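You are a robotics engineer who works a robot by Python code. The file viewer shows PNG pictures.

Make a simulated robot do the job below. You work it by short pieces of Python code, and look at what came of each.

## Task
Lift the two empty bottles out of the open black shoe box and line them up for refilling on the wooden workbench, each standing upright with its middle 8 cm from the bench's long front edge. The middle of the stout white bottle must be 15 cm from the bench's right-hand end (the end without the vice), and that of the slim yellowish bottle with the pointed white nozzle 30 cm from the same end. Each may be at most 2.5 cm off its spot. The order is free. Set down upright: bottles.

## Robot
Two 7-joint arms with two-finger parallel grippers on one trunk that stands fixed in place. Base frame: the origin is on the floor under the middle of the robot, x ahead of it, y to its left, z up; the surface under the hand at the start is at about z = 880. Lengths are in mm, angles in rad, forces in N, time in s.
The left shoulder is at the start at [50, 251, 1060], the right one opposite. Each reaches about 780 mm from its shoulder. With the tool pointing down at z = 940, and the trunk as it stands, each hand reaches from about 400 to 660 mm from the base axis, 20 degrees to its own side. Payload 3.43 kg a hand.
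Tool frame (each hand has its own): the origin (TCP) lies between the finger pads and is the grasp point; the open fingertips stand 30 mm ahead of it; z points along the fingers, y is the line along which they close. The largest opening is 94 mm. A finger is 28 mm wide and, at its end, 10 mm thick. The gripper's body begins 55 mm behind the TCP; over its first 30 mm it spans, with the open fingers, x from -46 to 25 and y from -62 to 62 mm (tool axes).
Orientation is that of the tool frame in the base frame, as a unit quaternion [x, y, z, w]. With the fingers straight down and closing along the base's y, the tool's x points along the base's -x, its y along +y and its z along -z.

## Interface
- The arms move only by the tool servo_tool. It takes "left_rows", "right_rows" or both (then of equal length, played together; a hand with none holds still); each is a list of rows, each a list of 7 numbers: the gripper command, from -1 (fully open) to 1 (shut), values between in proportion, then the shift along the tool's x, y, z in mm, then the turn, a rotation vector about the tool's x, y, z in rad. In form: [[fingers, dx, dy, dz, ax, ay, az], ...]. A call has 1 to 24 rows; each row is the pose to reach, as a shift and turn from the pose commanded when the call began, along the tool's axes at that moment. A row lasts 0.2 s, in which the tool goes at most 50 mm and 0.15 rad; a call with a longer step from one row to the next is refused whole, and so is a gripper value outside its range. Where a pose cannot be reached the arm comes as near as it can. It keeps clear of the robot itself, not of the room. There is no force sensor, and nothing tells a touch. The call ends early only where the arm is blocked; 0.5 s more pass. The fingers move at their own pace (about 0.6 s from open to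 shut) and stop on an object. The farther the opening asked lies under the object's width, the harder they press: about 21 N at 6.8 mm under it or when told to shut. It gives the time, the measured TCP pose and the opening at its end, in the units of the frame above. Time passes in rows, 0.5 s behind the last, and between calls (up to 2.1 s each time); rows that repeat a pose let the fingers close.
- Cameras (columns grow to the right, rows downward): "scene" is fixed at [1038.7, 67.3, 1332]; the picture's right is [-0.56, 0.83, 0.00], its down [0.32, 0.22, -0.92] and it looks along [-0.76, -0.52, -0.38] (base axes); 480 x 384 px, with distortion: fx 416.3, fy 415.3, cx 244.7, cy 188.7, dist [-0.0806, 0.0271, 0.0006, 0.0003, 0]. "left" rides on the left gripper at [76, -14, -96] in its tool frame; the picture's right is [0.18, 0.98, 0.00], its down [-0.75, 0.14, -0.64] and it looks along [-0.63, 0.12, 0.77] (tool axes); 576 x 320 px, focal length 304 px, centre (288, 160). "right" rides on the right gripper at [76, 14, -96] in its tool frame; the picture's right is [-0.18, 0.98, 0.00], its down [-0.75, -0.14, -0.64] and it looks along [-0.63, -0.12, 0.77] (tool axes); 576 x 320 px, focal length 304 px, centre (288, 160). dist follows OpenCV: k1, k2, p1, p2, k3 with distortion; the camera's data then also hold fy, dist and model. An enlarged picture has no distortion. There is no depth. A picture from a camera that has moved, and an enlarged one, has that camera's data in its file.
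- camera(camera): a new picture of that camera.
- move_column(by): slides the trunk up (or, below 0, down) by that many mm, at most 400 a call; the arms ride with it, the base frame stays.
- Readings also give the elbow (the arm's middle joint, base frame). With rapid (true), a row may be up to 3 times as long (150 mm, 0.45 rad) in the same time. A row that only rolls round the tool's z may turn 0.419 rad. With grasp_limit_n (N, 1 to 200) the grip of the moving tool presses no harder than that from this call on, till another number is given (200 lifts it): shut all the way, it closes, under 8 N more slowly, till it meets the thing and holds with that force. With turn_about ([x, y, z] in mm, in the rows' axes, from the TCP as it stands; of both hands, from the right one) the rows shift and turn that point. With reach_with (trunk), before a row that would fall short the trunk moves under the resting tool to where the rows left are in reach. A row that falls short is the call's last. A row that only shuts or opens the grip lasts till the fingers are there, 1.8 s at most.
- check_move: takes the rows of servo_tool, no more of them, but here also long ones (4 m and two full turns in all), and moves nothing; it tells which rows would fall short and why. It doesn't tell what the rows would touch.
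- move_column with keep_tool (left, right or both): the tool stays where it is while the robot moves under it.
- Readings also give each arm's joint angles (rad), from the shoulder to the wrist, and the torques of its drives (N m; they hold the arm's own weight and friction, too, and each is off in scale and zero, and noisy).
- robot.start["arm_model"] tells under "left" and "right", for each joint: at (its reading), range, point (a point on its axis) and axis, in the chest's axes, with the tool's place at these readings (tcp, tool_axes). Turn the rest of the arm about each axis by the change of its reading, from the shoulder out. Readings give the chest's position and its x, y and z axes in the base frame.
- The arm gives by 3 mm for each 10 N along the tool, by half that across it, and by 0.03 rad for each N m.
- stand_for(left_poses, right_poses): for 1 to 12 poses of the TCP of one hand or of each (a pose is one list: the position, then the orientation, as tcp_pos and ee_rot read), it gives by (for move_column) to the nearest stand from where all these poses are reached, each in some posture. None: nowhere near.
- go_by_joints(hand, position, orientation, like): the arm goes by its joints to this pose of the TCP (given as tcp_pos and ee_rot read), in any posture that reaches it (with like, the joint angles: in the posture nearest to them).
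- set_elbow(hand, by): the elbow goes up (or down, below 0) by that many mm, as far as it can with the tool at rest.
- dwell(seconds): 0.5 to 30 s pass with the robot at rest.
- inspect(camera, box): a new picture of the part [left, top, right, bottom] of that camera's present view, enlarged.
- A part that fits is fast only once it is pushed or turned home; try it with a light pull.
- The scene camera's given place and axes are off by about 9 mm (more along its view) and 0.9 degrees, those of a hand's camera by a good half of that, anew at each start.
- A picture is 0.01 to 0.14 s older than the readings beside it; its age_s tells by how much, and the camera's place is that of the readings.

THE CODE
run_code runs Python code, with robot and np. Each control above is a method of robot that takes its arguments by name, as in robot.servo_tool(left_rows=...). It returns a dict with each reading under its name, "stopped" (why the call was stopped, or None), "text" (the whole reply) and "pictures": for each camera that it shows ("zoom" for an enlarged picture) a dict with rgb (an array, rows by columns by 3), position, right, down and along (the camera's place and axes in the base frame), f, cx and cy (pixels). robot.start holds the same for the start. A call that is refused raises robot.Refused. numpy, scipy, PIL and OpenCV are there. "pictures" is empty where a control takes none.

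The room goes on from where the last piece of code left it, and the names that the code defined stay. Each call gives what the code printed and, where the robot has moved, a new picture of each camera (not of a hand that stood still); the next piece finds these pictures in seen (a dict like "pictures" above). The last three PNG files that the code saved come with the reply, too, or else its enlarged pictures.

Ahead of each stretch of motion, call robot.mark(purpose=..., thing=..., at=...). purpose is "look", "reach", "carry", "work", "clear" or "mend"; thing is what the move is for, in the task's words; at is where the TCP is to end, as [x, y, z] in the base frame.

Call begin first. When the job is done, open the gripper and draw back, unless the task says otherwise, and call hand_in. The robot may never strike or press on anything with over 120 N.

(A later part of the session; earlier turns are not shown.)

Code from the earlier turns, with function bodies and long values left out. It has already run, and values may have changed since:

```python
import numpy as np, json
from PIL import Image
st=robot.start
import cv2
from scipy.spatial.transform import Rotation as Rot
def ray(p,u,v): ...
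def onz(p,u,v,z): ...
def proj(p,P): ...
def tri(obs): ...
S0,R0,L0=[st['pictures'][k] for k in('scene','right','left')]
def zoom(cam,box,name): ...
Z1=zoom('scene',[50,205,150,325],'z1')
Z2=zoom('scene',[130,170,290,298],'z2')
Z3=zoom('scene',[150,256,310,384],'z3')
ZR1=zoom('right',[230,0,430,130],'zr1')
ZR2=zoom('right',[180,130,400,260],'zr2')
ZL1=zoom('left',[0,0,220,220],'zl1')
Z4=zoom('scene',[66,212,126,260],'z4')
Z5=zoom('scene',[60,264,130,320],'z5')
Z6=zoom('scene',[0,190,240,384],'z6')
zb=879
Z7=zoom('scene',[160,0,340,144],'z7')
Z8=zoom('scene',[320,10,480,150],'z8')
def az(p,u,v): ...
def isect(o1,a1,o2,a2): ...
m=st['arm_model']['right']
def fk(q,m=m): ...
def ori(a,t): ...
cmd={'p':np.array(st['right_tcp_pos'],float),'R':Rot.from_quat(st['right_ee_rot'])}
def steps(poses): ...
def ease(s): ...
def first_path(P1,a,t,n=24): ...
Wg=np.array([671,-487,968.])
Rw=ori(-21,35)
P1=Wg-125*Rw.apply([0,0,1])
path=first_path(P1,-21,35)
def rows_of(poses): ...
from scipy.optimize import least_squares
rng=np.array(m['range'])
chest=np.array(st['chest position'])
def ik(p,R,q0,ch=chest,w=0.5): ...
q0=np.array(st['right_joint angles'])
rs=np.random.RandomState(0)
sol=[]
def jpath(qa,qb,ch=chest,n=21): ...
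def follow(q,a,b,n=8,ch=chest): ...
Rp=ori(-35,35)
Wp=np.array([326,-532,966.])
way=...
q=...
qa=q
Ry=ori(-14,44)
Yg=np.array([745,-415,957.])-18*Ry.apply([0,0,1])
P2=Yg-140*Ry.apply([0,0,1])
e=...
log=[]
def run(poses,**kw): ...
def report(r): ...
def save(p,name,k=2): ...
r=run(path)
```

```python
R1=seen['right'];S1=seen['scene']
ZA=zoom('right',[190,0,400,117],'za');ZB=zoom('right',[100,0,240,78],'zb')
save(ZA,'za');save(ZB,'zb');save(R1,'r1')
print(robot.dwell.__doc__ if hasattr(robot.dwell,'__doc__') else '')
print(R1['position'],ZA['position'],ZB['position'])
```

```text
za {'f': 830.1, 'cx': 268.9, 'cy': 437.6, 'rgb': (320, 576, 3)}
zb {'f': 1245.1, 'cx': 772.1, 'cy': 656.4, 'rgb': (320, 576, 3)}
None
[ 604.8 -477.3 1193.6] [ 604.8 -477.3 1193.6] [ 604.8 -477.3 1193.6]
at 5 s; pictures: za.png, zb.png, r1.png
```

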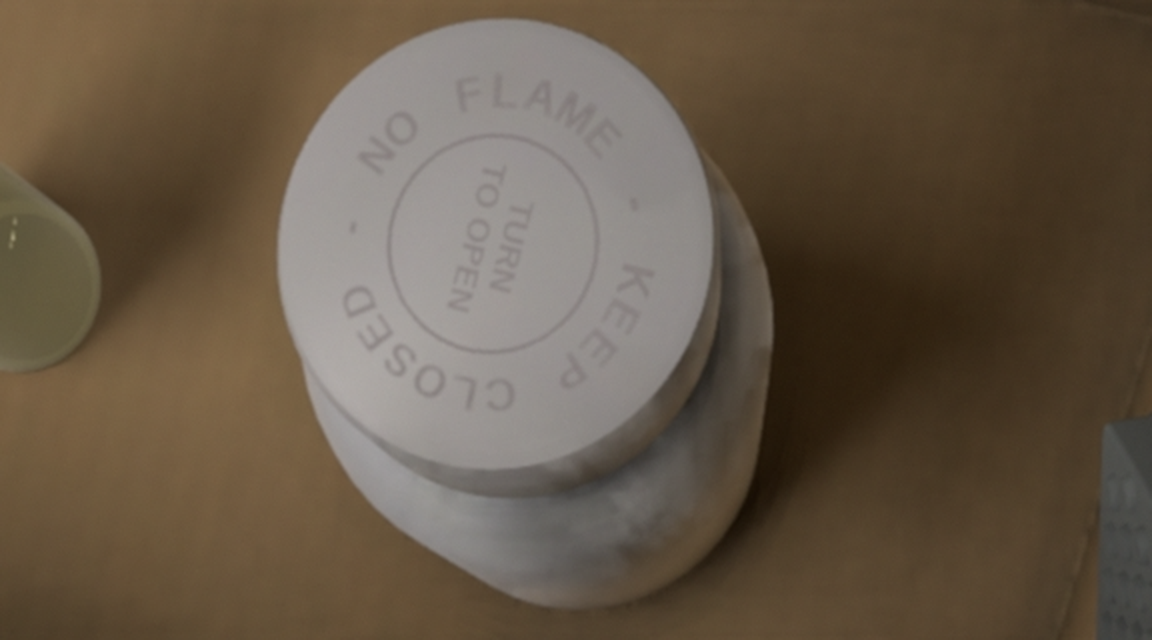

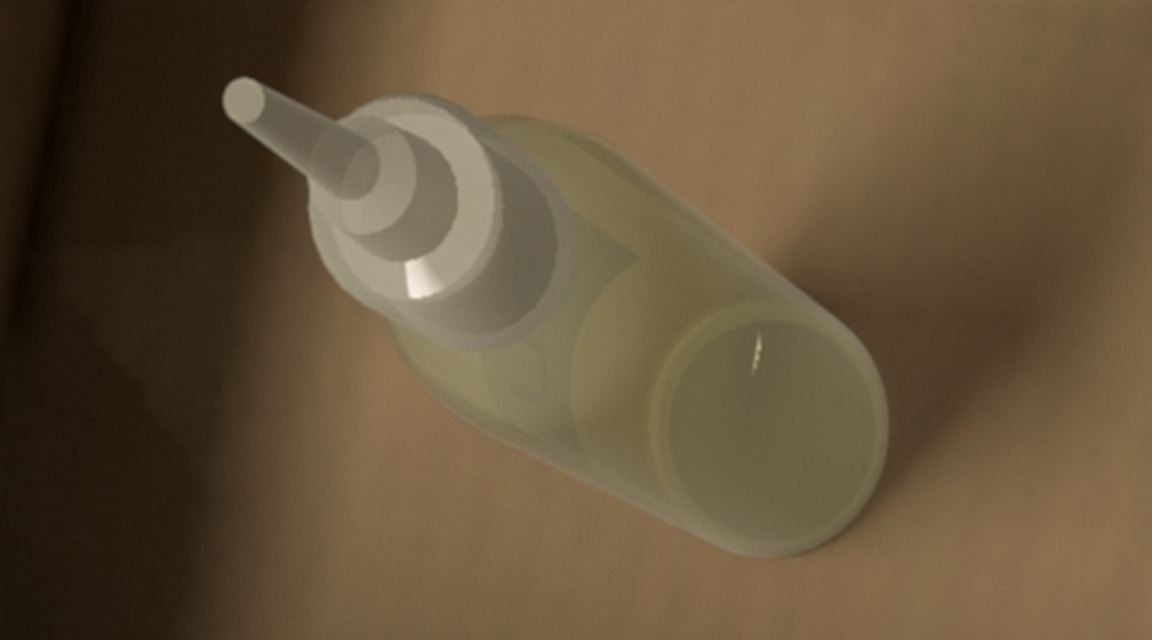

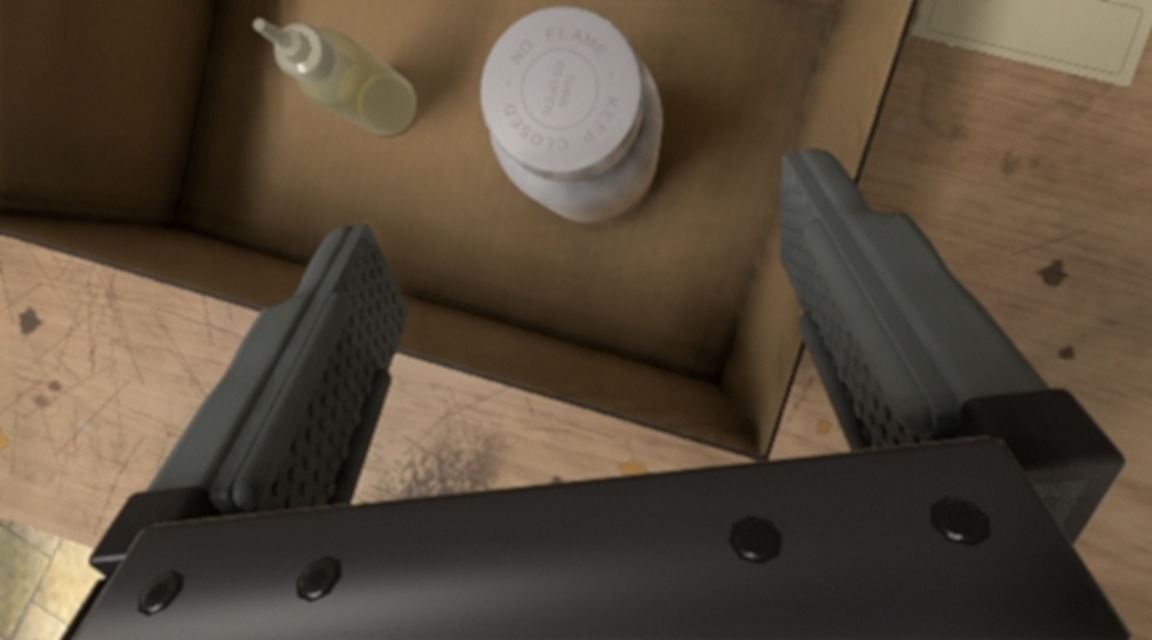

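```python
np.set_printoptions(precision=1,suppress=True)
print('wcap',*tri([(ZA,493/2,243/2),(Z4,463/2,232/2)]))
print('nozzle',*tri([(ZB,244/2,100/2),(Z5,360/2,101/2)]))
print('ybase',onz(ZB,770/2,428/2,883))
print('box corner',*tri([(R1,766/2,459/2),(ZR2,185,186),(Z6,618/2,59/2)]))
print('dark2',*tri([(Z3,157,161),(R0,765/2,336/2),(R1,28/2,320/2)]),onz(R1,28/2,320/2,879))
print('y1',onz(R1,632/2,468/2,879))
print('rim',[onz(R1,u/2,v/2,996) for u,v in[(0,233),(255,309),(400,352),(766,459),(910,30)]])
S1z=zoom('scene',[90,130,190,220],'z9');save(S1z,'z9')
ZR3=zoom('right',[140,100,230,200],'zr3');save(ZR3,'zr3')
ZR4=zoom('right',[370,60,460,160],'zr4');save(ZR4,'zr4')
```

```text
wcap [ 666.8 -485.1 1005.8] [4.6, 4.6]
nozzle [ 745.5 -407.   989.3] [4.9, 4.9]
ybase [ 741.2 -404.7  883. ]
box corner [ 535.  -483.1  997.8] [4.4, 1.2, 4.4]
dark2 [ 662.7 -271.4  923.2] [4.8, 68.9, 69.5] [ 751.3 -156.1  879. ]
y1 [ 513.2 -421.4  879. ]
rim [array([ 728.2, -283.9,  996. ]), array([ 657.3, -354.3,  996. ]), array([ 619.2, -392.2,  996. ]), array([ 529.7, -482.1,  996. ]), array([ 626. , -580.9,  996. ])]
z9 {'f': 1750.3, 'cx': 684.5, 'cy': 250.5, 'rgb': (384, 480, 3)}
zr3 {'f': 971.2, 'cx': 617.6, 'cy': 192.0, 'rgb': (320, 576, 3)}
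zr4 {'f': 971.2, 'cx': -118.4, 'cy': 320.0, 'rgb': (320, 576, 3)}
at 5 s; pictures: z9.png, zr3.png, zr4.png
```

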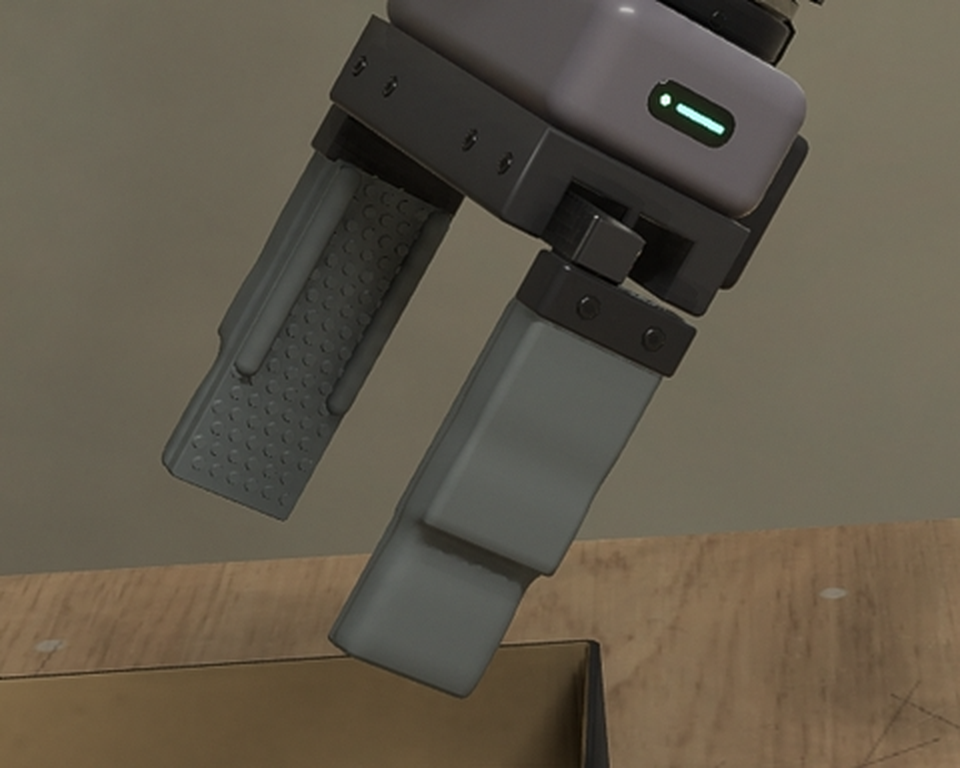

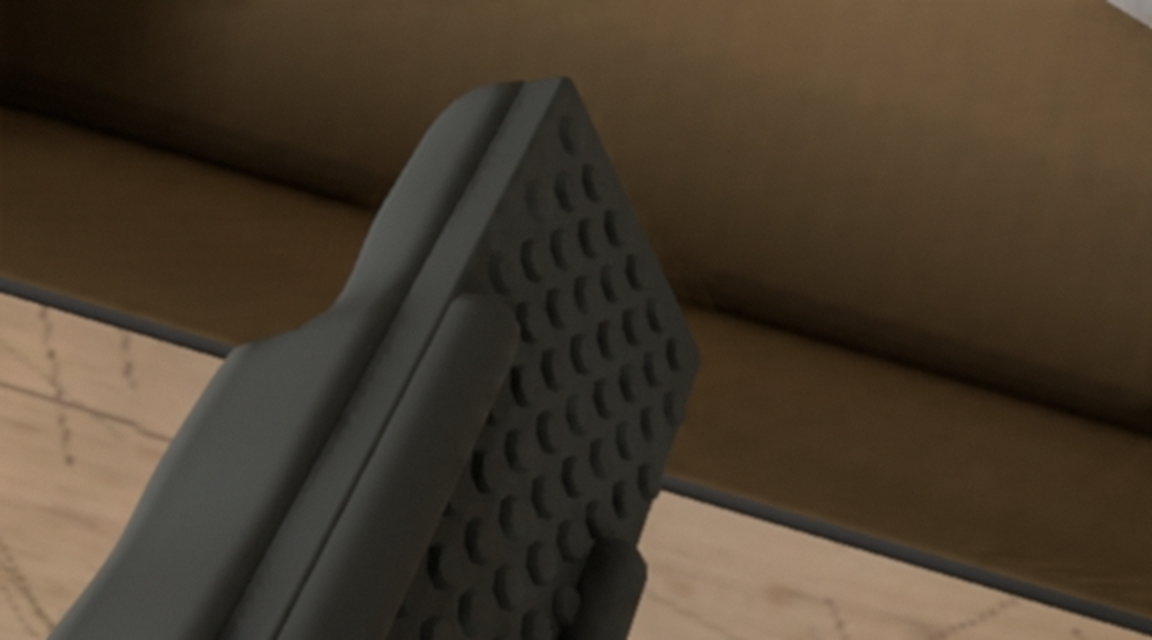

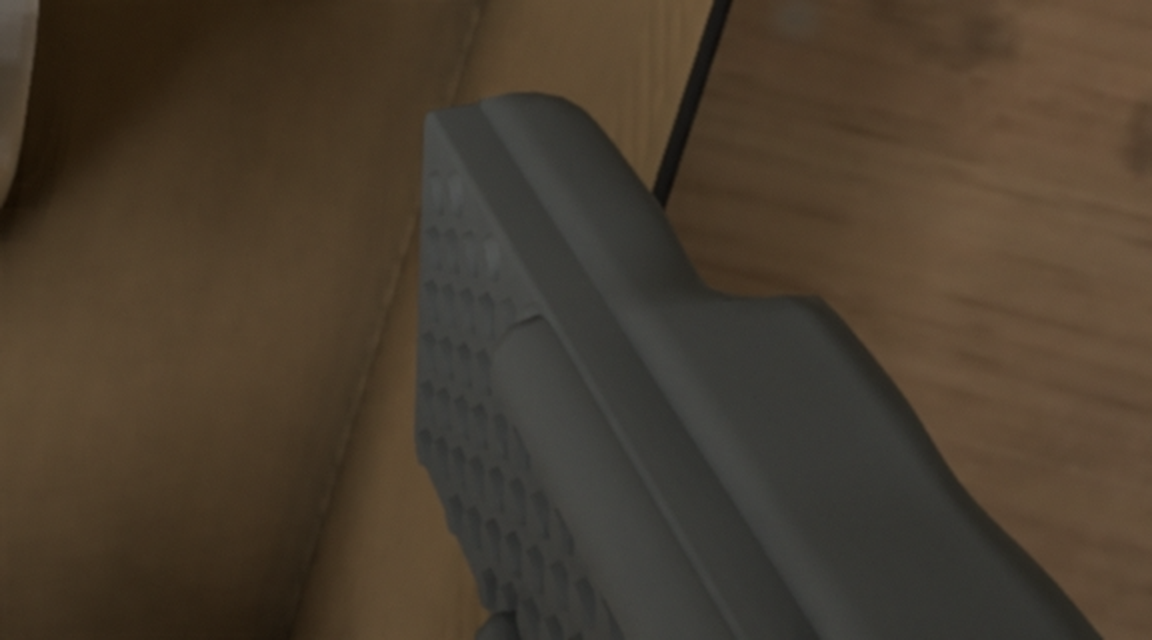

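```python
def pose_of(r,h='right'): return np.array(r[h+'_tcp_pos'],float),Rot.from_quat(r[h+'_ee_rot'])
def corr(p,x):
    # x: shift along the camera's own axes (mm), turn about them (deg)
    M=np.c_[p['right'],p['down'],p['along']]; M2=M@Rot.from_rotvec(np.radians(x[3:])).as_matrix()
    q=dict(p);q['position']=np.array(p['position'])+M@x[:3];q['right'],q['down'],q['along']=M2.T;return q
camof={}
def tag(c,*ps):
    for p in ps: camof[id(p)]=c
tag(0,S0,Z1,Z2,Z3,Z4,Z5,Z6,Z7,Z8,S1,S1z);tag(1,R0,ZR1,ZR2,R1,ZA,ZB,ZR3,ZR4);tag(2,L0,ZL1)
bench={'grey':[(Z2,197,190),(ZR1,44,171)],
'dark':[(Z2,246,220),(ZR1,167,176)],
'red':[(Z2,302,250),(ZR1,283,174),(ZL1,64,46)],
'sd':[(Z2,342,278),(ZR1,371,185),(ZL1,119,70)],
'white':[(Z2,384,292),(ZR1,437,166),(ZL1,155,72)],
'y1':[(Z2,168,275),(R0,591/2,259/2),(ZL1,30,116),(R1,632/2,469/2)],
'sd2':[(Z2,199,304),(ZR2,372,8),(ZL1,77,135)],
'y2':[(Z2,278,324),(ZR1,368,295),(ZL1,131,133)],
'y3':[(Z2,384,341),(ZL1,194,123)],
'dark2':[(Z3,157,161),(ZR2,515,93)],
'sd3':[(Z2,171,236),(ZR1,130,269)],
'y4':[(Z2,90,218),(ZR1,27,309),(R1,823/2,427/2)],
'y5':[(Z3,47,287),(ZR2,535,198)]}
free={'wcap':[(ZA,493/2,243/2),(Z4,463/2,232/2)],'nozzle':[(ZB,244/2,100/2),(Z5,360/2,101/2)],
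'boxc':[(R1,766/2,459/2),(ZR2,185,186),(Z6,620/2,59/2)],
'dashA':[(ZA,353/2,228/2),(Z4,461/2,299/2)],'dashB':[(ZA,634/2,204/2),(Z4,408/2,177/2)]}
pr0,pl0,pr1=pose_of(st),pose_of(st,'left'),pose_of(log[0])
fing=[(ZR3,567/2,77/2,pr1,1,-1),(ZR3,699/2,355/2,pr1,-1,-1),(ZR4,427/2,115/2,pr1,1,1),(ZR4,417/2,455/2,pr1,-1,1),
(S1z,170/2,474/2,pr1,1,1),(S1z,287/2,520/2,pr1,-1,1),(S1z,331/2,640/2,pr1,1,-1),
(Z7,314/2,705/2,pr0,-1,-1),(Z7,358/2,692/2,pr0,1,-1),(Z7,521/2,742/2,pr0,-1,1),(Z8,385/2,684/2,pl0,-1,-1),(Z8,711/2,733/2,pl0,-1,1)]
def ba():
    global X,zb,PT,fw
    names=list(bench)+list(free)
    x0=np.r_[np.zeros(18),879,13,30,47,np.concatenate([tri(bench[k])[0][:2] for k in bench]),np.concatenate([tri(free[k])[0] for k in free])]
    def pts(x):
        o={};i=22
        for k in bench:o[k]=np.r_[x[i:i+2],x[18]];i+=2
        for k in free:o[k]=x[i:i+3];i+=3
        return o
    def res1(x,p,u,v,P,smm):
        c=camof[id(p)];q=corr(p,x[6*c:6*c+6]);d=(P-q['position'])@q['along']
        return (proj(q,P)-[u,v])*d/p['f']/smm
    def f(x):
        o=pts(x);R=[x[0:3]/6,x[3:6]/0.55,x[6:9]/3,x[9:12]/0.35,x[12:15]/3,x[15:18]/0.35,[(x[18]-880)/5,(x[19]-13.5)/1,(x[20]-30)/0.7,(x[21]-47)/0.5]]
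        for k in names:
            for p,u,v in (bench.get(k) or free[k]): R.append(res1(x,p,u,v,o[k],1.0))
        for p,u,v,(t,Q),sx,sy in fing: R.append(res1(x,p,u,v,t+Q.apply([sx*x[19],sy*x[21],x[20]]),0.5 if camof[id(p)] else 1.2))
        return np.concatenate(R)
    s=least_squares(f,x0,loss='soft_l1',f_scale=1.5);X=s.x;zb=X[18];PT=pts(X)
    print('cams',X[:18].reshape(3,6).round(2).tolist(),'zb',X[18:22],'rms',np.sqrt(np.mean(s.fun**2)),'max',np.abs(s.fun).max())
    for k in free: print(k,PT[k])
    return s
s=ba(); print(s.fun[22:].reshape(-1,2).tolist().__len__(), s.fun[22:].round(1))
def C(p): c=camof[id(p)];return corr(p,X[6*c:6*c+6])
print('ybase',onz(C(ZB),770/2,428/2,zb+4))
print('corner',onz(C(Z2),298,56,zb))
print('rim',[onz(C(R1),u/2,v/2,PT['boxc'][2]) for u,v in[(0,233),(255,309),(400,352),(766,459),(910,30)]])
```

```text
cams [[4.28, -6.25, 6.28, -0.29, 0.04, -0.53], [-0.62, -3.05, 0.39, -0.06, -0.14, -0.2], [-1.03, 0.72, -0.78, -0.06, -0.12, -0.08]] zb [880.6  13.5  29.8  47.2] rms 0.4706774460227711 max 1.6136755873811646
wcap [ 665.4 -482.3 1007.7]
nozzle [ 742.5 -405.3  991.4]
boxc [ 532.7 -482.3  996.1]
dashA [ 675.  -469.8 1007.7]
dashB [ 661.  -497.5 1007.9]
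57 [-0.4 -0.7  0.5 -0.1  0.1 -0.2 -0.   0.2  0.1 -0.1  0.2  0.5 -0.1 -0.3
  0.   0.2  0.1  0.2 -0.  -0.2  0.9 -0.5 -0.3  0.6 -0.1  0.2 -0.2  0.6
 -0.2  0.2  0.2  0.1  0.3  0.7  0.2  0.4 -0.2 -0.1 -0.   0.   0.3 -0.2
 -0.2  0.2  0.   0.1  0.1 -0.2 -0.   0.2  0.4  0.6 -0.5 -0.1 -0.4 -0.3
  0.3 -0.2  0.1  0.1  0.3  0.1  0.3  0.  -0.1  0.6 -0.2 -0.8  0.  -0.
  0.   0.   0.1 -0.4  0.4  0.1 -0.1  0.5  0.4 -0.5 -1.2 -0.2  0.  -0.2
  0.2  0.   0.  -0.1  0.1  0.  -0.2  0.1 -0.1  0.9  0.1 -0.2 -0.2 -1.6
  0.3 -0.5 -0.4 -0.5 -0.4 -1.3  1.5  1.   0.3  0.6 -0.9  1.6 -0.1 -0.7
 -0.7 -0.2]
ybase [ 743.3 -404.7  884.6]
corner [ 161.4 -574.2  880.6]
rim [array([ 730.6, -283.9,  996.1]), array([ 659.9, -354.7,  996.1]), array([ 622. , -392.7,  996.1]), array([ 533.1, -482.6,  996.1]), array([ 629.3, -580.7,  996.1])]
at 5 s; pictures: none, as the robot has not moved
```

```python
Wc=PT['wcap'][:2].copy();Yc=np.array([742.8,-405.1])
def prof(p,u,v,c):
    o,d=ray(C(p),u,v);t=((c-o[:2])@d[:2])/(d[:2]@d[:2]);P=o+t*d;return round(float(np.linalg.norm(P[:2]-c)),1),round(float(P[2]),1)
print('white',[prof(Z4,u/2,v/2,Wc) for u,v in[(223,285),(243,445),(222,490),(208,550),(205,600),(212,690),(222,760),(705,205),(727,362),(765,405),(797,465),(812,540),(843,760)]])
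print('white low',[prof(Z5,u/2,v/2,Wc) for u,v in[(292,0),(330,215),(818,0),(845,225)]])
print('yellow',[prof(Z5,u/2,v/2,Yc) for u,v in[(342,104),(349,220),(331,245),(333,285),(293,315),(304,395),(280,425),(268,480),(274,540),(296,660),(488,275),(499,346),(535,365),(562,410),(572,460),(595,630)]])
print('cap rim heights',[ (h,np.linalg.norm(onz(C(Z5),395/2,335/2,h)[:2]-Yc).round(1),np.linalg.norm(onz(C(Z5),405/2,425/2,h)[:2]-Yc).round(1)) for h in range(950,975,2)])
# bench edges
E=[onz(C(Z2),u,v,zb) for u,v in[(0,73),(150,64),(298,56),(340,150),(424,384)]]+[onz(C(Z3),460,384,zb),onz(C(S0),27,202,zb)]
print(np.array(E))
```

```text
white [(24.4, 1006.5), (25.0, 987.3), (27.8, 982.5), (30.2, 975.7), (31.3, 969.8), (32.1, 958.7), (32.3, 949.9), (24.7, 1006.7), (24.8, 987.3), (28.2, 981.4), (30.7, 973.4), (31.2, 963.7), (31.5, 935.0)]
white low [(32.2, 942.8), (32.1, 909.7), (31.7, 927.6), (31.5, 891.6)]
yellow [(2.1, 991.8), (3.3, 977.1), (5.6, 974.4), (6.0, 969.3), (10.6, 966.7), (10.9, 956.1), (13.8, 953.0), (16.0, 946.3), (16.5, 938.3), (16.5, 921.6), (9.8, 966.0), (9.8, 956.4), (13.2, 952.9), (15.3, 946.2), (15.5, 939.2), (15.2, 915.2)]
cap rim heights [(950, np.float64(16.1), np.float64(2.0)), (952, np.float64(13.2), np.float64(4.6)), (954, np.float64(10.3), np.float64(7.4)), (956, np.float64(7.3), np.float64(10.2)), (958, np.float64(4.4), np.float64(13.1)), (960, np.float64(1.5), np.float64(15.9)), (962, np.float64(1.7), np.float64(18.8)), (964, np.float64(4.6), np.float64(21.6)), (966, np.float64(7.5), np.float64(24.5)), (968, np.float64(10.4), np.float64(27.3)), (970, np.float64(13.4), np.float64(30.2)), (972, np.float64(16.3), np.float64(33.0)), (974, np.float64(19.2), np.float64(35.9))]
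[[ 351.6 -772.2  880.6]
 [ 256.8 -675.1  880.6]
 [ 161.4 -574.2  880.6]
 [ 298.6 -431.7  880.6]
 [ 515.3 -223.4  880.6]
 [ 649.2  -91.7  880.6]
 [ 543.6 -956.   880.6]]
at 5 s; pictures: none, as the robot has not moved
```

```python
Za=zoom('scene',[190,175,260,231],'za');save(Za,'za')
Zb=zoom('scene',[20,180,100,244],'zb');save(Zb,'zb')
Zc=zoom('scene',[250,320,330,384],'zc');save(Zc,'zc')
tag(0,Za,Zb,Zc)
```

```text
za {'f': 2839.7, 'cx': 374.8, 'cy': 93.9, 'rgb': (384, 480, 3)}
zb {'f': 2378.4, 'cx': 1314.5, 'cy': 55.9, 'rgb': (384, 480, 3)}
zc {'f': 2388.6, 'cx': -24.8, 'cy': -760.8, 'rgb': (384, 480, 3)}
at 5 s; pictures: za.png, zb.png, zc.png
```

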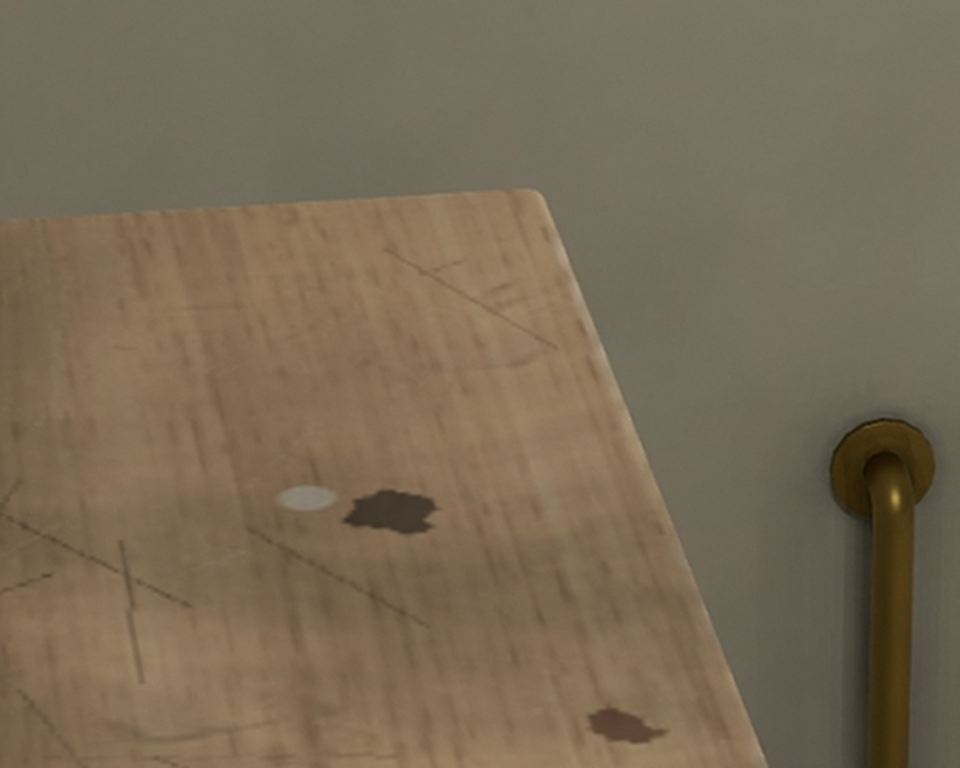

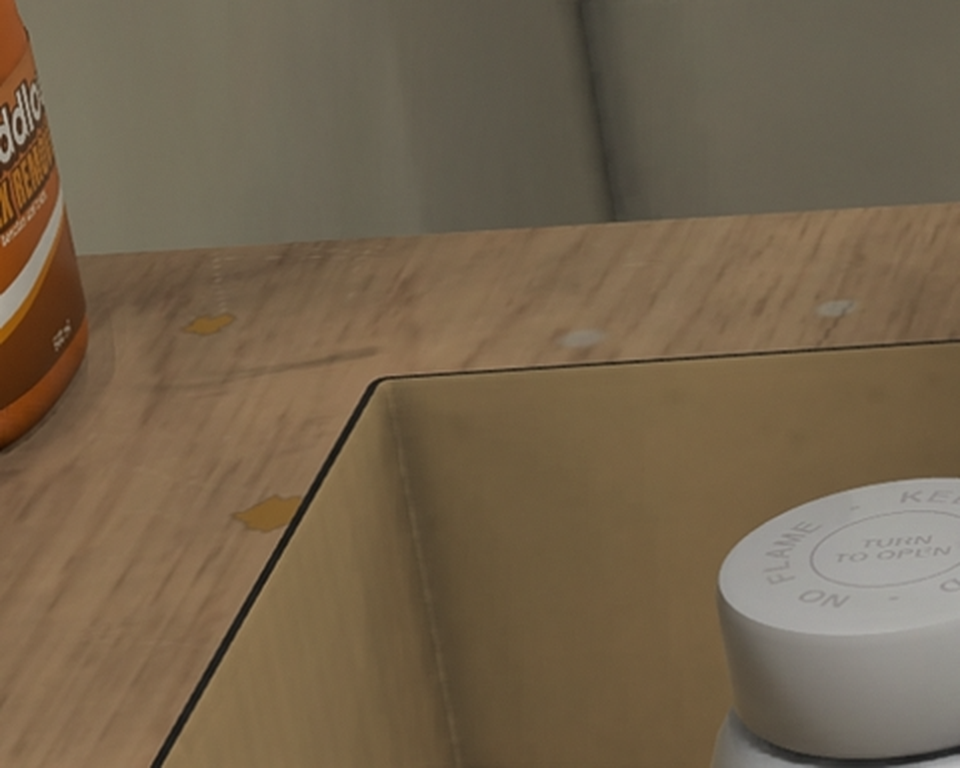

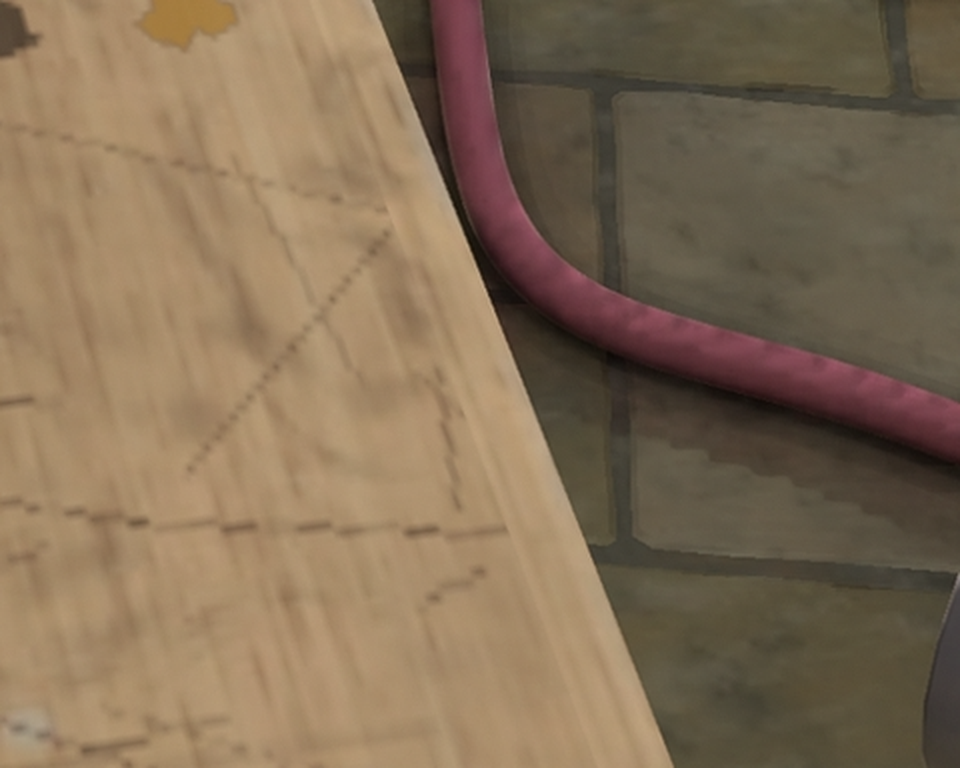

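```python
endp=np.array([onz(C(Za),0,220/2,zb-0.5),onz(C(Za),260/2,205/2,zb-0.5),onz(C(Za),520/2,189/2,zb-0.5),onz(C(Zb),82/2,256/2,zb-0.5),onz(C(Zb),959/2,203/2,zb-0.5)])[:,:2]
frp=np.array([onz(C(Za),549/2,210/2,zb-2),onz(C(Za),767/2,767/2,zb-2),onz(C(Zc),373/2,0,zb-2),onz(C(Zc),675/2,767/2,zb-2)])[:,:2]
d=np.linalg.svd(frp-frp.mean(0))[2][0];eA=d*np.sign(d[0]);eI=np.array([eA[1],-eA[0]])
print(np.degrees(np.arctan2(eA[1],eA[0])),frp@eI,endp@eA,endp@eI)
cI=(frp@eI).mean();cA=(endp@eA)[:3].mean()-2
corner=cA*eA+cI*eI; Wt=corner+150*eA+80*eI; Yt=corner+300*eA+80*eI
print('corner',corner,'Wt',Wt,'Yt',Yt)
# box as four thin walls, gripper as points
bc=PT['boxc'][:2];bA=np.array([730.6-533.1,-283.9+482.6]);bA/=np.linalg.norm(bA);bI=np.array([bA[1],-bA[0]])
for u,v in[(219,85),(603,452),(0,514)]:
    P=onz(C(Z6),u/2,v/2,996)[:2]-bc;print('box',P@bA,P@bI)
BL,BW,BH=307,190,996.3
def boxpts(lo,hi,h=4):
    g=[np.linspace(a,b,max(2,int((b-a)/h)+1)) for a,b in zip(lo,hi)];return np.stack(np.meshgrid(*g),-1).reshape(-1,3)
def grip_pts(op):
    h=op/2;o={'body':boxpts([-25,-58,-100],[25,58,-55]),'lump':boxpts([-46,-18,-95],[-25,18,-55]),'wrist':boxpts([-36,-36,-225],[36,36,-100],6),
     'fing':np.vstack([boxpts([-14,h,0],[14,h+10,30]),boxpts([-14,-h-10,0],[14,-h,30]),boxpts([-17,h,-55],[17,h+15,0]),boxpts([-17,-h-15,-55],[17,-h,0])])};return o
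def wall_d(P):
    a=(P[:,:2]-bc)@bA;b=(P[:,:2]-bc)@bI;z=P[:,2];out=[]
    for lo,hi in[((0,0),(BL,3)),((0,BW-3),(BL,BW)),((0,0),(3,BW)),((BL-3,0),(BL,BW))]:
        out.append(np.sqrt(np.maximum(0,np.maximum(lo[0]-a,a-hi[0]))**2+np.maximum(0,np.maximum(lo[1]-b,b-hi[1]))**2+np.maximum(0,z-BH)**2).min())
    return min(out)
def clear(p,R,op): return {k:round(float(wall_d(p+R.apply(v))),1) for k,v in grip_pts(op).items()}
Wg=np.r_[Wc,964]-14*Rw.apply([0,0,1]);print(Wg,clear(Wg,Rw,94))
for a in(-21,-30,-40):
    Rp=ori(a,35);Wp=np.r_[Wt,964-3.5]-14*Rp.apply([0,0,1])
    seq=[(Wg,Rw,-1),(Wg+[-15,6,135],Rw,1),(np.array([480,-490,1110]),ori((a-21)/2,35),1),(Wp+[0,0,60],Rp,1),(Wp,Rp,1),(Wp-60*Rp.apply([0,0,1]),Rp,-1),(Wp-60*Rp.apply([0,0,1])+[10,10,80],Rp,-1)]
    print(a,robot.check_move(right_rows=rows_of(seq))['text'])
```

```text
44.9166925310644 [519.1 519.3 519.2 519.2] [-294.1 -293.2 -292.8 -297.6 -295.7] [ 630.4  577.5  523.9 1064.2  872.8]
corner [ 157.5 -576.2] Wt [ 320.2 -526.9] Yt [ 426.4 -421. ]
box -2.246891486293071 188.47519452680282
box 306.6246215688705 1.1075921413389453
box 303.40085534769116 182.98916993998418
[ 657.9 -479.4  975.5] {'body': 16.1, 'lump': 10.0, 'wrist': 40.4, 'fing': 15.7}
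-21 every row is in reach
-30 every row is in reach
-40 every row is in reach
at 5 s; pictures: scene
```

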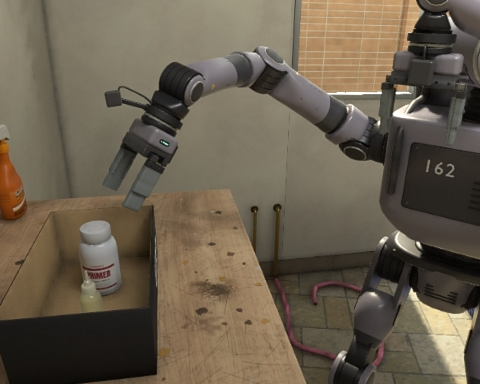

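```python
cmd['p']=cmd['p']+[0,0,2.0]   # the hand rests a little above my bookkeeping
def line(p0,R0_,p1,R1_,n,g0,g1=None):
    g1=g0 if g1 is None else g1;v=(R1_*R0_.inv()).as_rotvec()
    return [(p0+(p1-p0)*ease(i/n),Rot.from_rotvec(v*ease(i/n))*R0_,g0+(g1-g0)*i/n) for i in range(1,n+1)]
robot.mark(purpose='reach',thing='stout white bottle',at=[float(x) for x in Wg])
r=run(line(cmd['p'],cmd['R'],Wg,Rw,8,-1))
if r['stopped'] is None and np.linalg.norm(np.array(r['right_tcp_pos'])-Wg)<4.5:
    r=run([(Wg,Rw,1)],grasp_limit_n=15)
```

```text
t 7.3 stopped None tcp [658.8, -479.1, 973.7] err [ 0.9  0.3 -1.8] rot err deg [-0.1 -0.  -0.1] open 94.1
q [-1.054, 2.496, 0.621, 0.899, -1.136, 0.834, 0.482] elbow [270.9, -420.1, 1166.6] chest [-1.2, 0.4, 1058.7] tau [15.42, 5.28, 3.69, -3.97, -0.34, -0.58, -0.06]
t 9.7 stopped None tcp [658.3, -479.1, 973.4] err [ 0.4  0.3 -2.1] rot err deg [-0.  -0.2 -0. ] open 63.0
q [-1.051, 2.494, 0.62, 0.902, -1.136, 0.833, 0.482] elbow [270.0, -421.2, 1166.5] chest [-1.3, 0.4, 1058.7] tau [15.18, 4.83, 3.63, -4.02, -0.39, -0.53, -0.05]
at 10 s; pictures: scene, right
```

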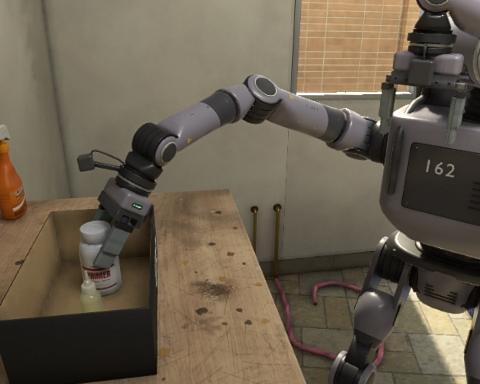

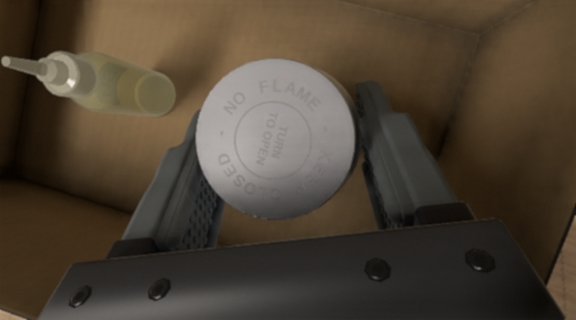

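```python
cmd['p']=cmd['p']-[0,0,2.0]
Wg_meas=pose_of(log[-1])
R2=seen['right'];ZD=zoom('right',[0,30,190,135],'zd');save(ZD,'zd');ZE=zoom('right',[140,40,420,230],'ze');save(ZE,'ze');ZF=zoom('scene',[50,205,150,305],'zf');save(ZF,'zf')
tag(1,R2,ZD,ZE);tag(0,ZF)
print('pred cap',proj(C(ZE),PT['wcap'])*2,proj(C(ZF),PT['wcap'])*2,'nozzle',proj(C(ZD),PT['nozzle'])*2, 'ybase',proj(C(ZD),np.r_[Yc,884.5])*2)
```

```text
zd {'f': 920.1, 'cx': 873.1, 'cy': 394.9, 'rgb': (320, 576, 3)}
ze {'f': 511.2, 'cx': 301.5, 'cy': 202.1, 'rgb': (320, 576, 3)}
zf {'f': 1556.2, 'cx': 789.8, 'cy': -61.5, 'rgb': (384, 480, 3)}
pred cap [558.9 354.6] [445.7 162.6] nozzle [ 44.1 216.2] ybase [952.5 408.3]
at 10 s; pictures: zd.png, ze.png, zf.png
```

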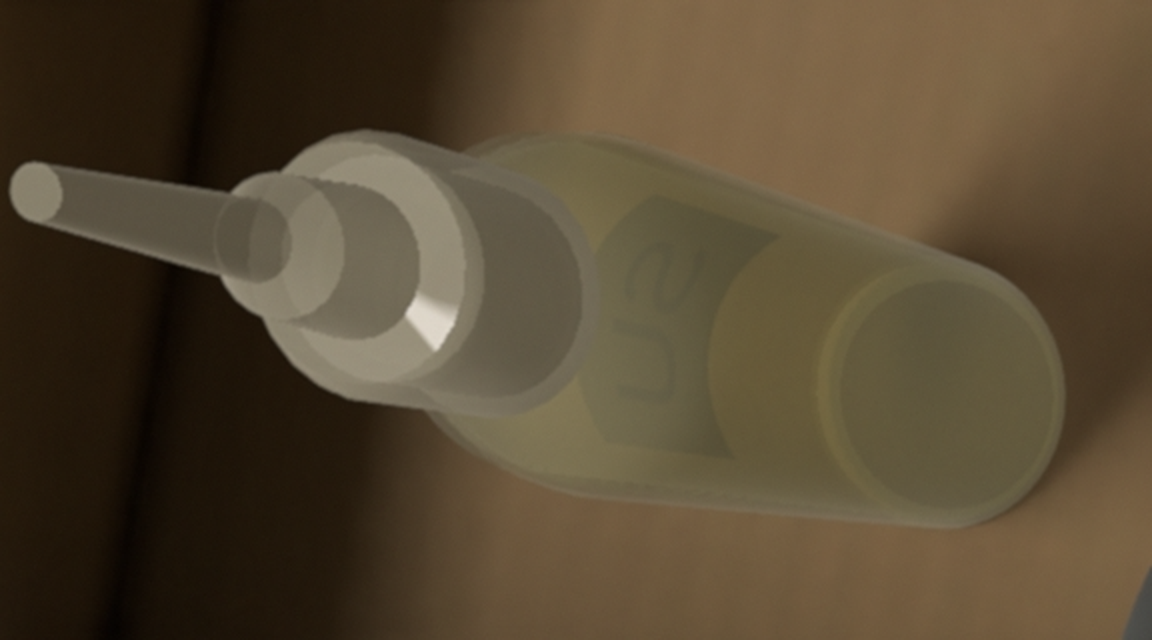

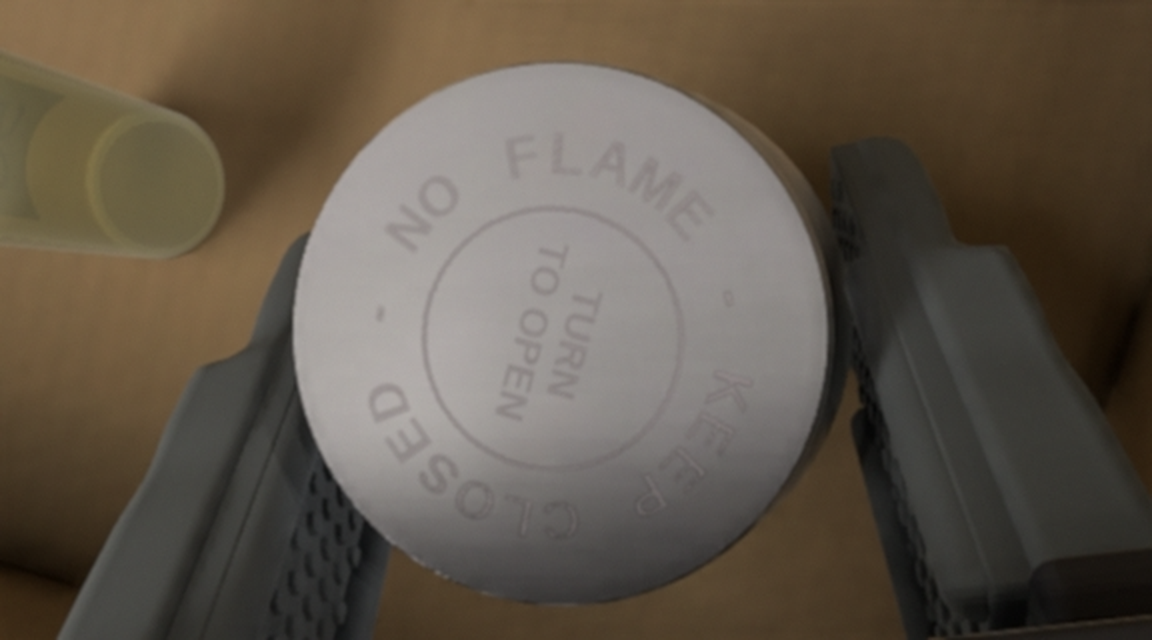

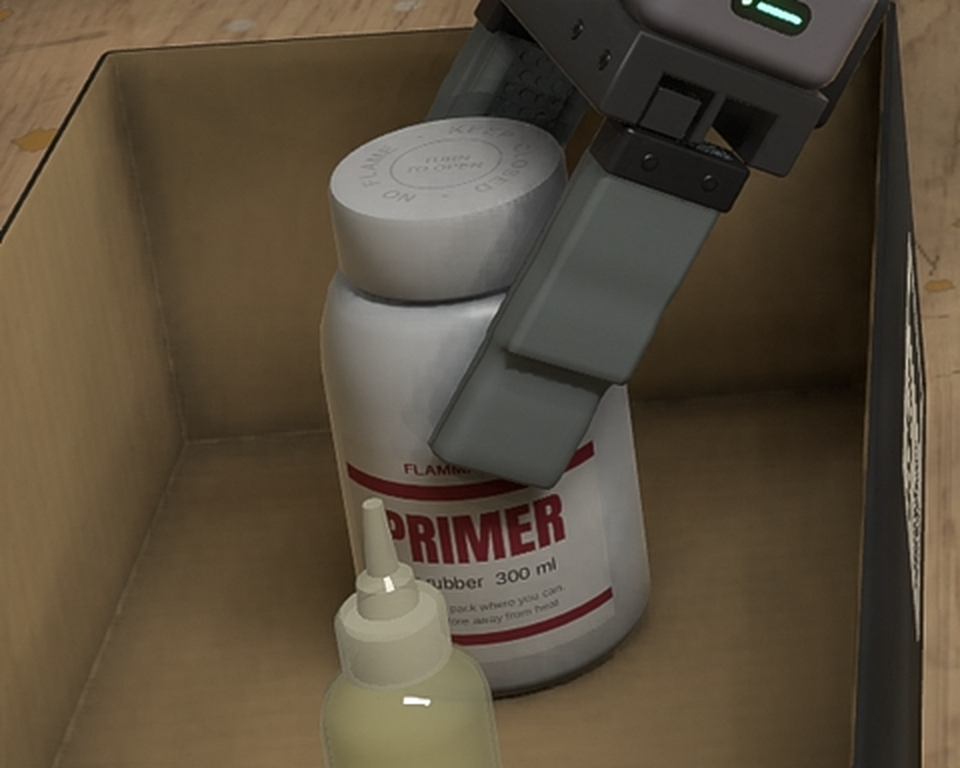

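```python
from scipy.interpolate import PchipInterpolator, CubicSpline
def curve(pts,ats,n,g):
    # pts: via points, ats: (azimuth, lean) at each, g: grip or function of the share of the way
    pts=np.array(pts,float);s=np.r_[0,np.cumsum(np.linalg.norm(np.diff(pts,axis=0),axis=1))];s/=s[-1]
    f=PchipInterpolator(s,pts);h=PchipInterpolator(s,np.array(ats,float))
    return [(f(ease(i/n)),ori(*h(ease(i/n))),g(ease(i/n)) if callable(g) else g) for i in range(1,n+1)]
Wloc=Wg_meas[1].inv().apply(np.r_[Wc,883.5]-Wg_meas[0]);print('base in tool',Wloc)
Rp=ori(-30,35);Wp=np.r_[Wt,880.0]-Rp.apply(Wloc);Wh=Wp+[0,0,18];print(Wp)
p=cmd['p']
path=curve([p,p+[-4,1,65],[636,-475,1100],[580,-482,1114],[480,-497,1105],[365,-516,1055],Wh],[(-21,35)]*3+[(-22,35),(-25,35),(-29,35),(-30,35)],22,1)
def cyl(r,h):
    a=np.linspace(0,2*np.pi,36);return np.array([[r*np.cos(t),r*np.sin(t),z] for t in a for z in np.linspace(0,h,12)])
print(steps(path),[round(float(wall_d(cyl(32,100)+q+R.apply(Wloc)))) for q,R,g in path])
c=robot.check_move(right_rows=rows_of(path))['text'];print(c)
if c.startswith('every'):
    robot.mark(purpose='carry',thing='stout white bottle',at=[float(x) for x in Wp])
    r=run(path)
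```

```text
base in tool [-45.4   0.4  78. ]
[ 313.9 -522.8  969.9]
(np.float64(36.37689290496678), 0.02045868789615474) [58, 58, 58, 57, 55, 51, 44, 37, 28, 27, 24, 23, 47, 77, 105, 129, 147, 161, 172, 179, 184, 185]
every row is in reach
t 14.5 stopped None tcp [315.2, -523.8, 988.8] err [ 1.3 -1.   0.9] rot err deg [-0.3 -0.1  0.3] open 63.0
q [-0.215, 1.065, 0.958, 2.244, -2.084, 1.948, 0.585] elbow [33.6, -518.0, 929.4] chest [-1.2, 0.4, 1059.0] tau [3.19, 11.12, 4.17, 0.9, -0.47, -0.55, -0.03]
at 15 s; pictures: scene, right
```

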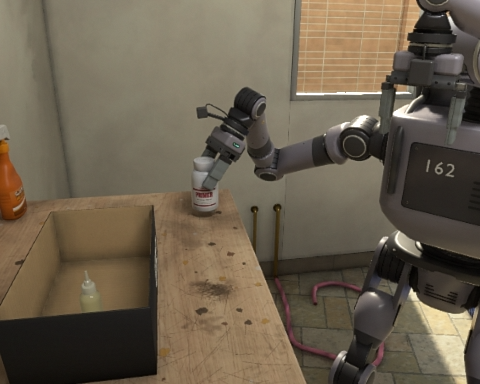

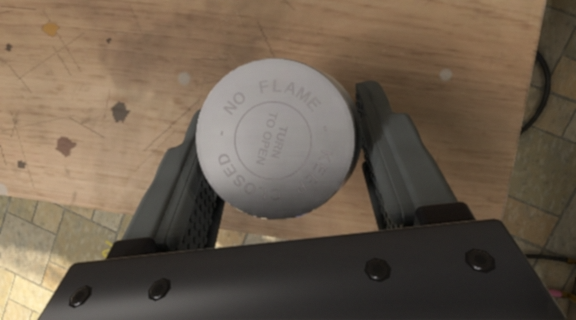

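```python
R3=seen['right'];save(R3,'r3');ZG=zoom('scene',[175,150,245,225],'zg');save(ZG,'zg');tag(1,R3);tag(0,ZG)
t,Q=pose_of(log[-1]);B=t+Q.apply(Wloc);print('base',B)
im=cv2.resize(ZG['rgb'],None,fx=2,fy=2,interpolation=cv2.INTER_CUBIC)
for rr,h in[(29,0),(31.8,4),(24.7,124.2)]:
    for a in np.linspace(0,2*np.pi,40):
        u=proj(C(ZG),B+[rr*np.cos(a),rr*np.sin(a),h])*2;cv2.circle(im,(int(u[0]),int(u[1])),1,(0,255,0),-1)
Image.fromarray(im).save('zg.png')
im=cv2.resize(R3['rgb'],None,fx=2,fy=2,interpolation=cv2.INTER_CUBIC)
for s_ in np.arange(0,400,10):
    for e in(eA,eI):
        u=proj(C(R3),np.r_[corner+s_*e,zb-2])*2;cv2.circle(im,(int(u[0]),int(u[1])),2,(0,255,0),-1)
for k in bench:
    u=proj(C(R3),PT[k])*2;cv2.circle(im,(int(u[0]),int(u[1])),2,(0,0,255),-1)
Image.fromarray(im).save('r3.png')
```

```text
zg {'f': 2119.4, 'cx': 416.9, 'cy': 198.1, 'rgb': (384, 480, 3)}
base [ 321.6 -528.3  898.9]
at 15 s; pictures: zg.png, r3.png
```

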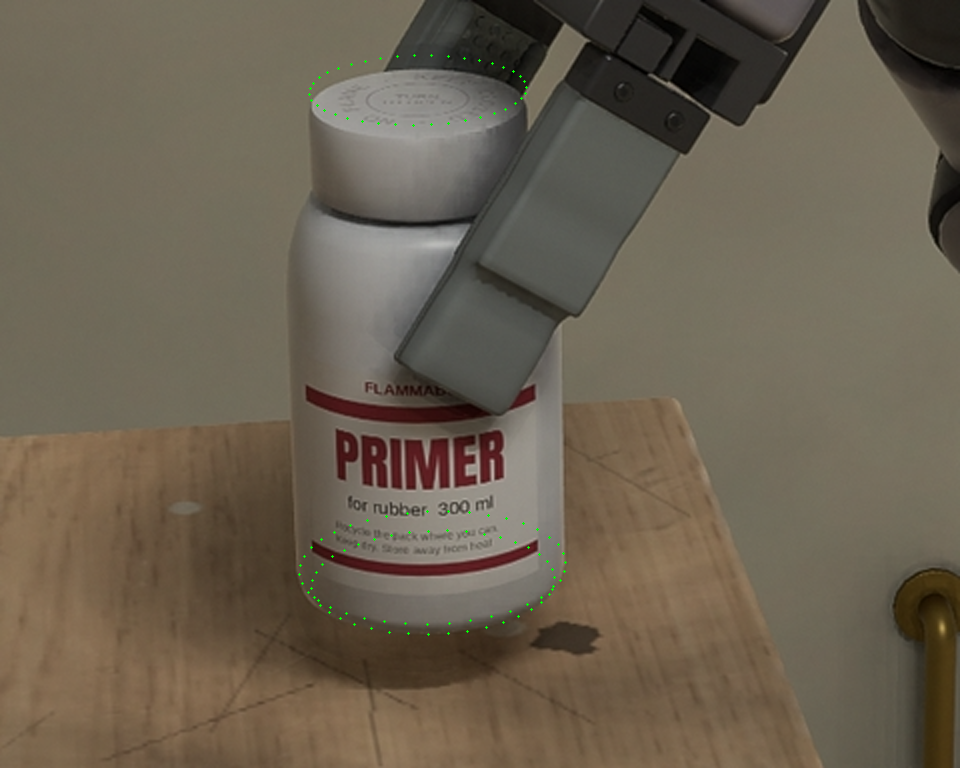

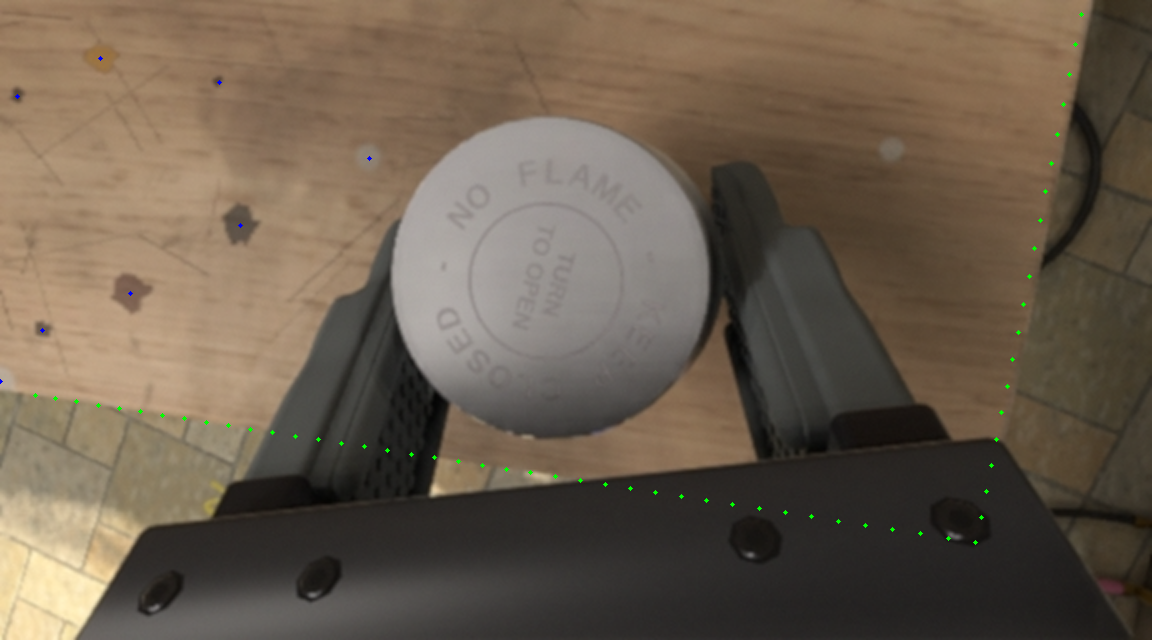

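```python
bench['y1'].append((R3,100/2,58/2));bench['sd2'].append((R3,17/2,95/2));bench['sd3'].append((R3,218/2,81/2));bench['grey'].append((R3,368/2,156/2))
bench['dark'].append((R3,240/2,224/2));bench['red'].append((R3,131/2,292/2));bench['sd'].append((R3,42/2,329/2))
bench['grey2']=[(R3,891/2,149/2),(ZG,185/2,508/2)]
free['nozzle'].append((ZD,36/2,192/2))
free['wcap2']=[(R3,546/2,281/2),(ZG,416/2,99/2)]
free['wcap1']=[(ZE,553/2,338/2),(ZF,447/2,163/2)]
s=ba()
print('cap in tool',[Q_.inv().apply(PT[k]-t_) for k,(t_,Q_) in[('wcap1',Wg_meas),('wcap2',pose_of(log[-1]))]])
print('end',[onz(C(R3),u/2,v/2,zb-2)[:2]@eA for u,v in[(1094,0),(1073,95),(1040,272),(1004,440)]],cA)
print('front',[onz(C(R3),u/2,v/2,zb-2)[:2]@eI for u,v in[(0,392),(265,427),(450,460),(570,478)]],cI)
def lowest(p,c,u,v,rr):
    o,d=ray(C(p),u,v);t=((c-o[:2])@d[:2])/(d[:2]@d[:2]);m_=np.linalg.norm((o+t*d)[:2]-c);t-=np.sqrt(max(rr*rr-m_*m_,0))/np.linalg.norm(d[:2]);return (o+t*d)[2]
for rr in(27,29,31): print(rr,'base z in box',lowest(Z5,PT['wcap'][:2],600/2,437/2,rr),'now',lowest(ZG,PT['wcap2'][:2],430/2,632/2,rr))
print('box floor corner',*tri([(C(R1),722/2,382/2),(C(Z6),608/2,252/2)]),*tri([(C(R2),481,31),(C(ZF),186/2,440/2)]))
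print('ybase',*tri([(C(ZB),770/2,428/2),(C(ZD),945/2,396/2)]))
```

```text
cams [[5.63, -6.04, 6.12, -0.26, -0.06, -0.53], [-0.61, -2.79, 0.47, -0.05, -0.13, -0.26], [-1.14, 0.77, -0.91, -0.04, -0.11, -0.1]] zb [880.8  13.4  29.5  47.2] rms 0.46350630066258686 max 1.8243521522048776
wcap [ 665.3 -482.2 1007.7]
nozzle [ 742.8 -405.3  991.5]
boxc [ 532.8 -482.3  996.3]
dashA [ 674.9 -469.8 1007.7]
dashB [ 660.9 -497.4 1007.9]
wcap2 [ 323.3 -528.7 1021.5]
wcap1 [ 666.1 -482.1 1007.9]
cap in tool [array([ 26.7,  -0. , -23.4]), array([ 26.6,   0.3, -21.3])]
end [np.float64(-298.2109365027037), np.float64(-297.634302988401), np.float64(-298.5208687435033), np.float64(-297.8319690559423)] -295.3415683832786
front [np.float64(517.8715040672306), np.float64(520.7848708645483), np.float64(519.1219079045161), np.float64(519.4795228341093)] 519.1968721261969
27 base z in box 884.2047794144999 now 899.3821471902309
29 base z in box 885.6441172449105 now 900.3542746726869
31 base z in box 887.0817842482389 now 901.326391403674
box floor corner [ 540.5 -487.2  887. ] [4.7, 4.7] [ 667.1 -612.4  888.1] [1.2, 1.2]
ybase [ 745.3 -403.4  880.6] [0.4, 0.4]
at 15 s; pictures: none, as the robot has not moved
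```

```python
cA=-298.2;cI=519.3;corner=cA*eA+cI*eI;Wt=corner+150*eA+80*eI;Yt=corner+300*eA+80*eI
now=np.array([322.5,-528.5]);print(Wt,Yt,Wt-now)
Wp=cmd['p']+np.r_[(Wt-now)+[0.6,-0.5],-20.2]
pth=line(cmd['p'],cmd['R'],Wp,Rp,5,1)
c=robot.check_move(right_rows=rows_of(pth))['text'];print(c)
if c.startswith('every'):
    robot.mark(purpose='carry',thing='stout white bottle',at=[float(x) for x in Wp])
    r=run(pth)
    ZH=zoom('scene',[175,150,245,225],'zh');save(ZH,'zh');tag(0,ZH)
```

```text
[ 318.2 -529. ] [ 424.4 -423.1] [-4.3 -0.5]
every row is in reach
t 15.8 stopped None tcp [310.1, -524.0, 970.8] err [-0.1 -0.2  3.1] rot err deg [-0.1 -0.3  0.3] open 63.0
q [-0.429, 1.052, 1.063, 2.276, -2.065, 1.826, 0.611] elbow [2.5, -519.1, 934.9] chest [-0.3, 2.3, 1058.8] tau [1.56, 10.18, 3.08, 0.46, -0.17, -0.15, -0.01]
zh {'f': 2119.4, 'cx': 416.9, 'cy': 198.1, 'rgb': (384, 480, 3)}
at 16 s; pictures: scene, right, zh.png
```

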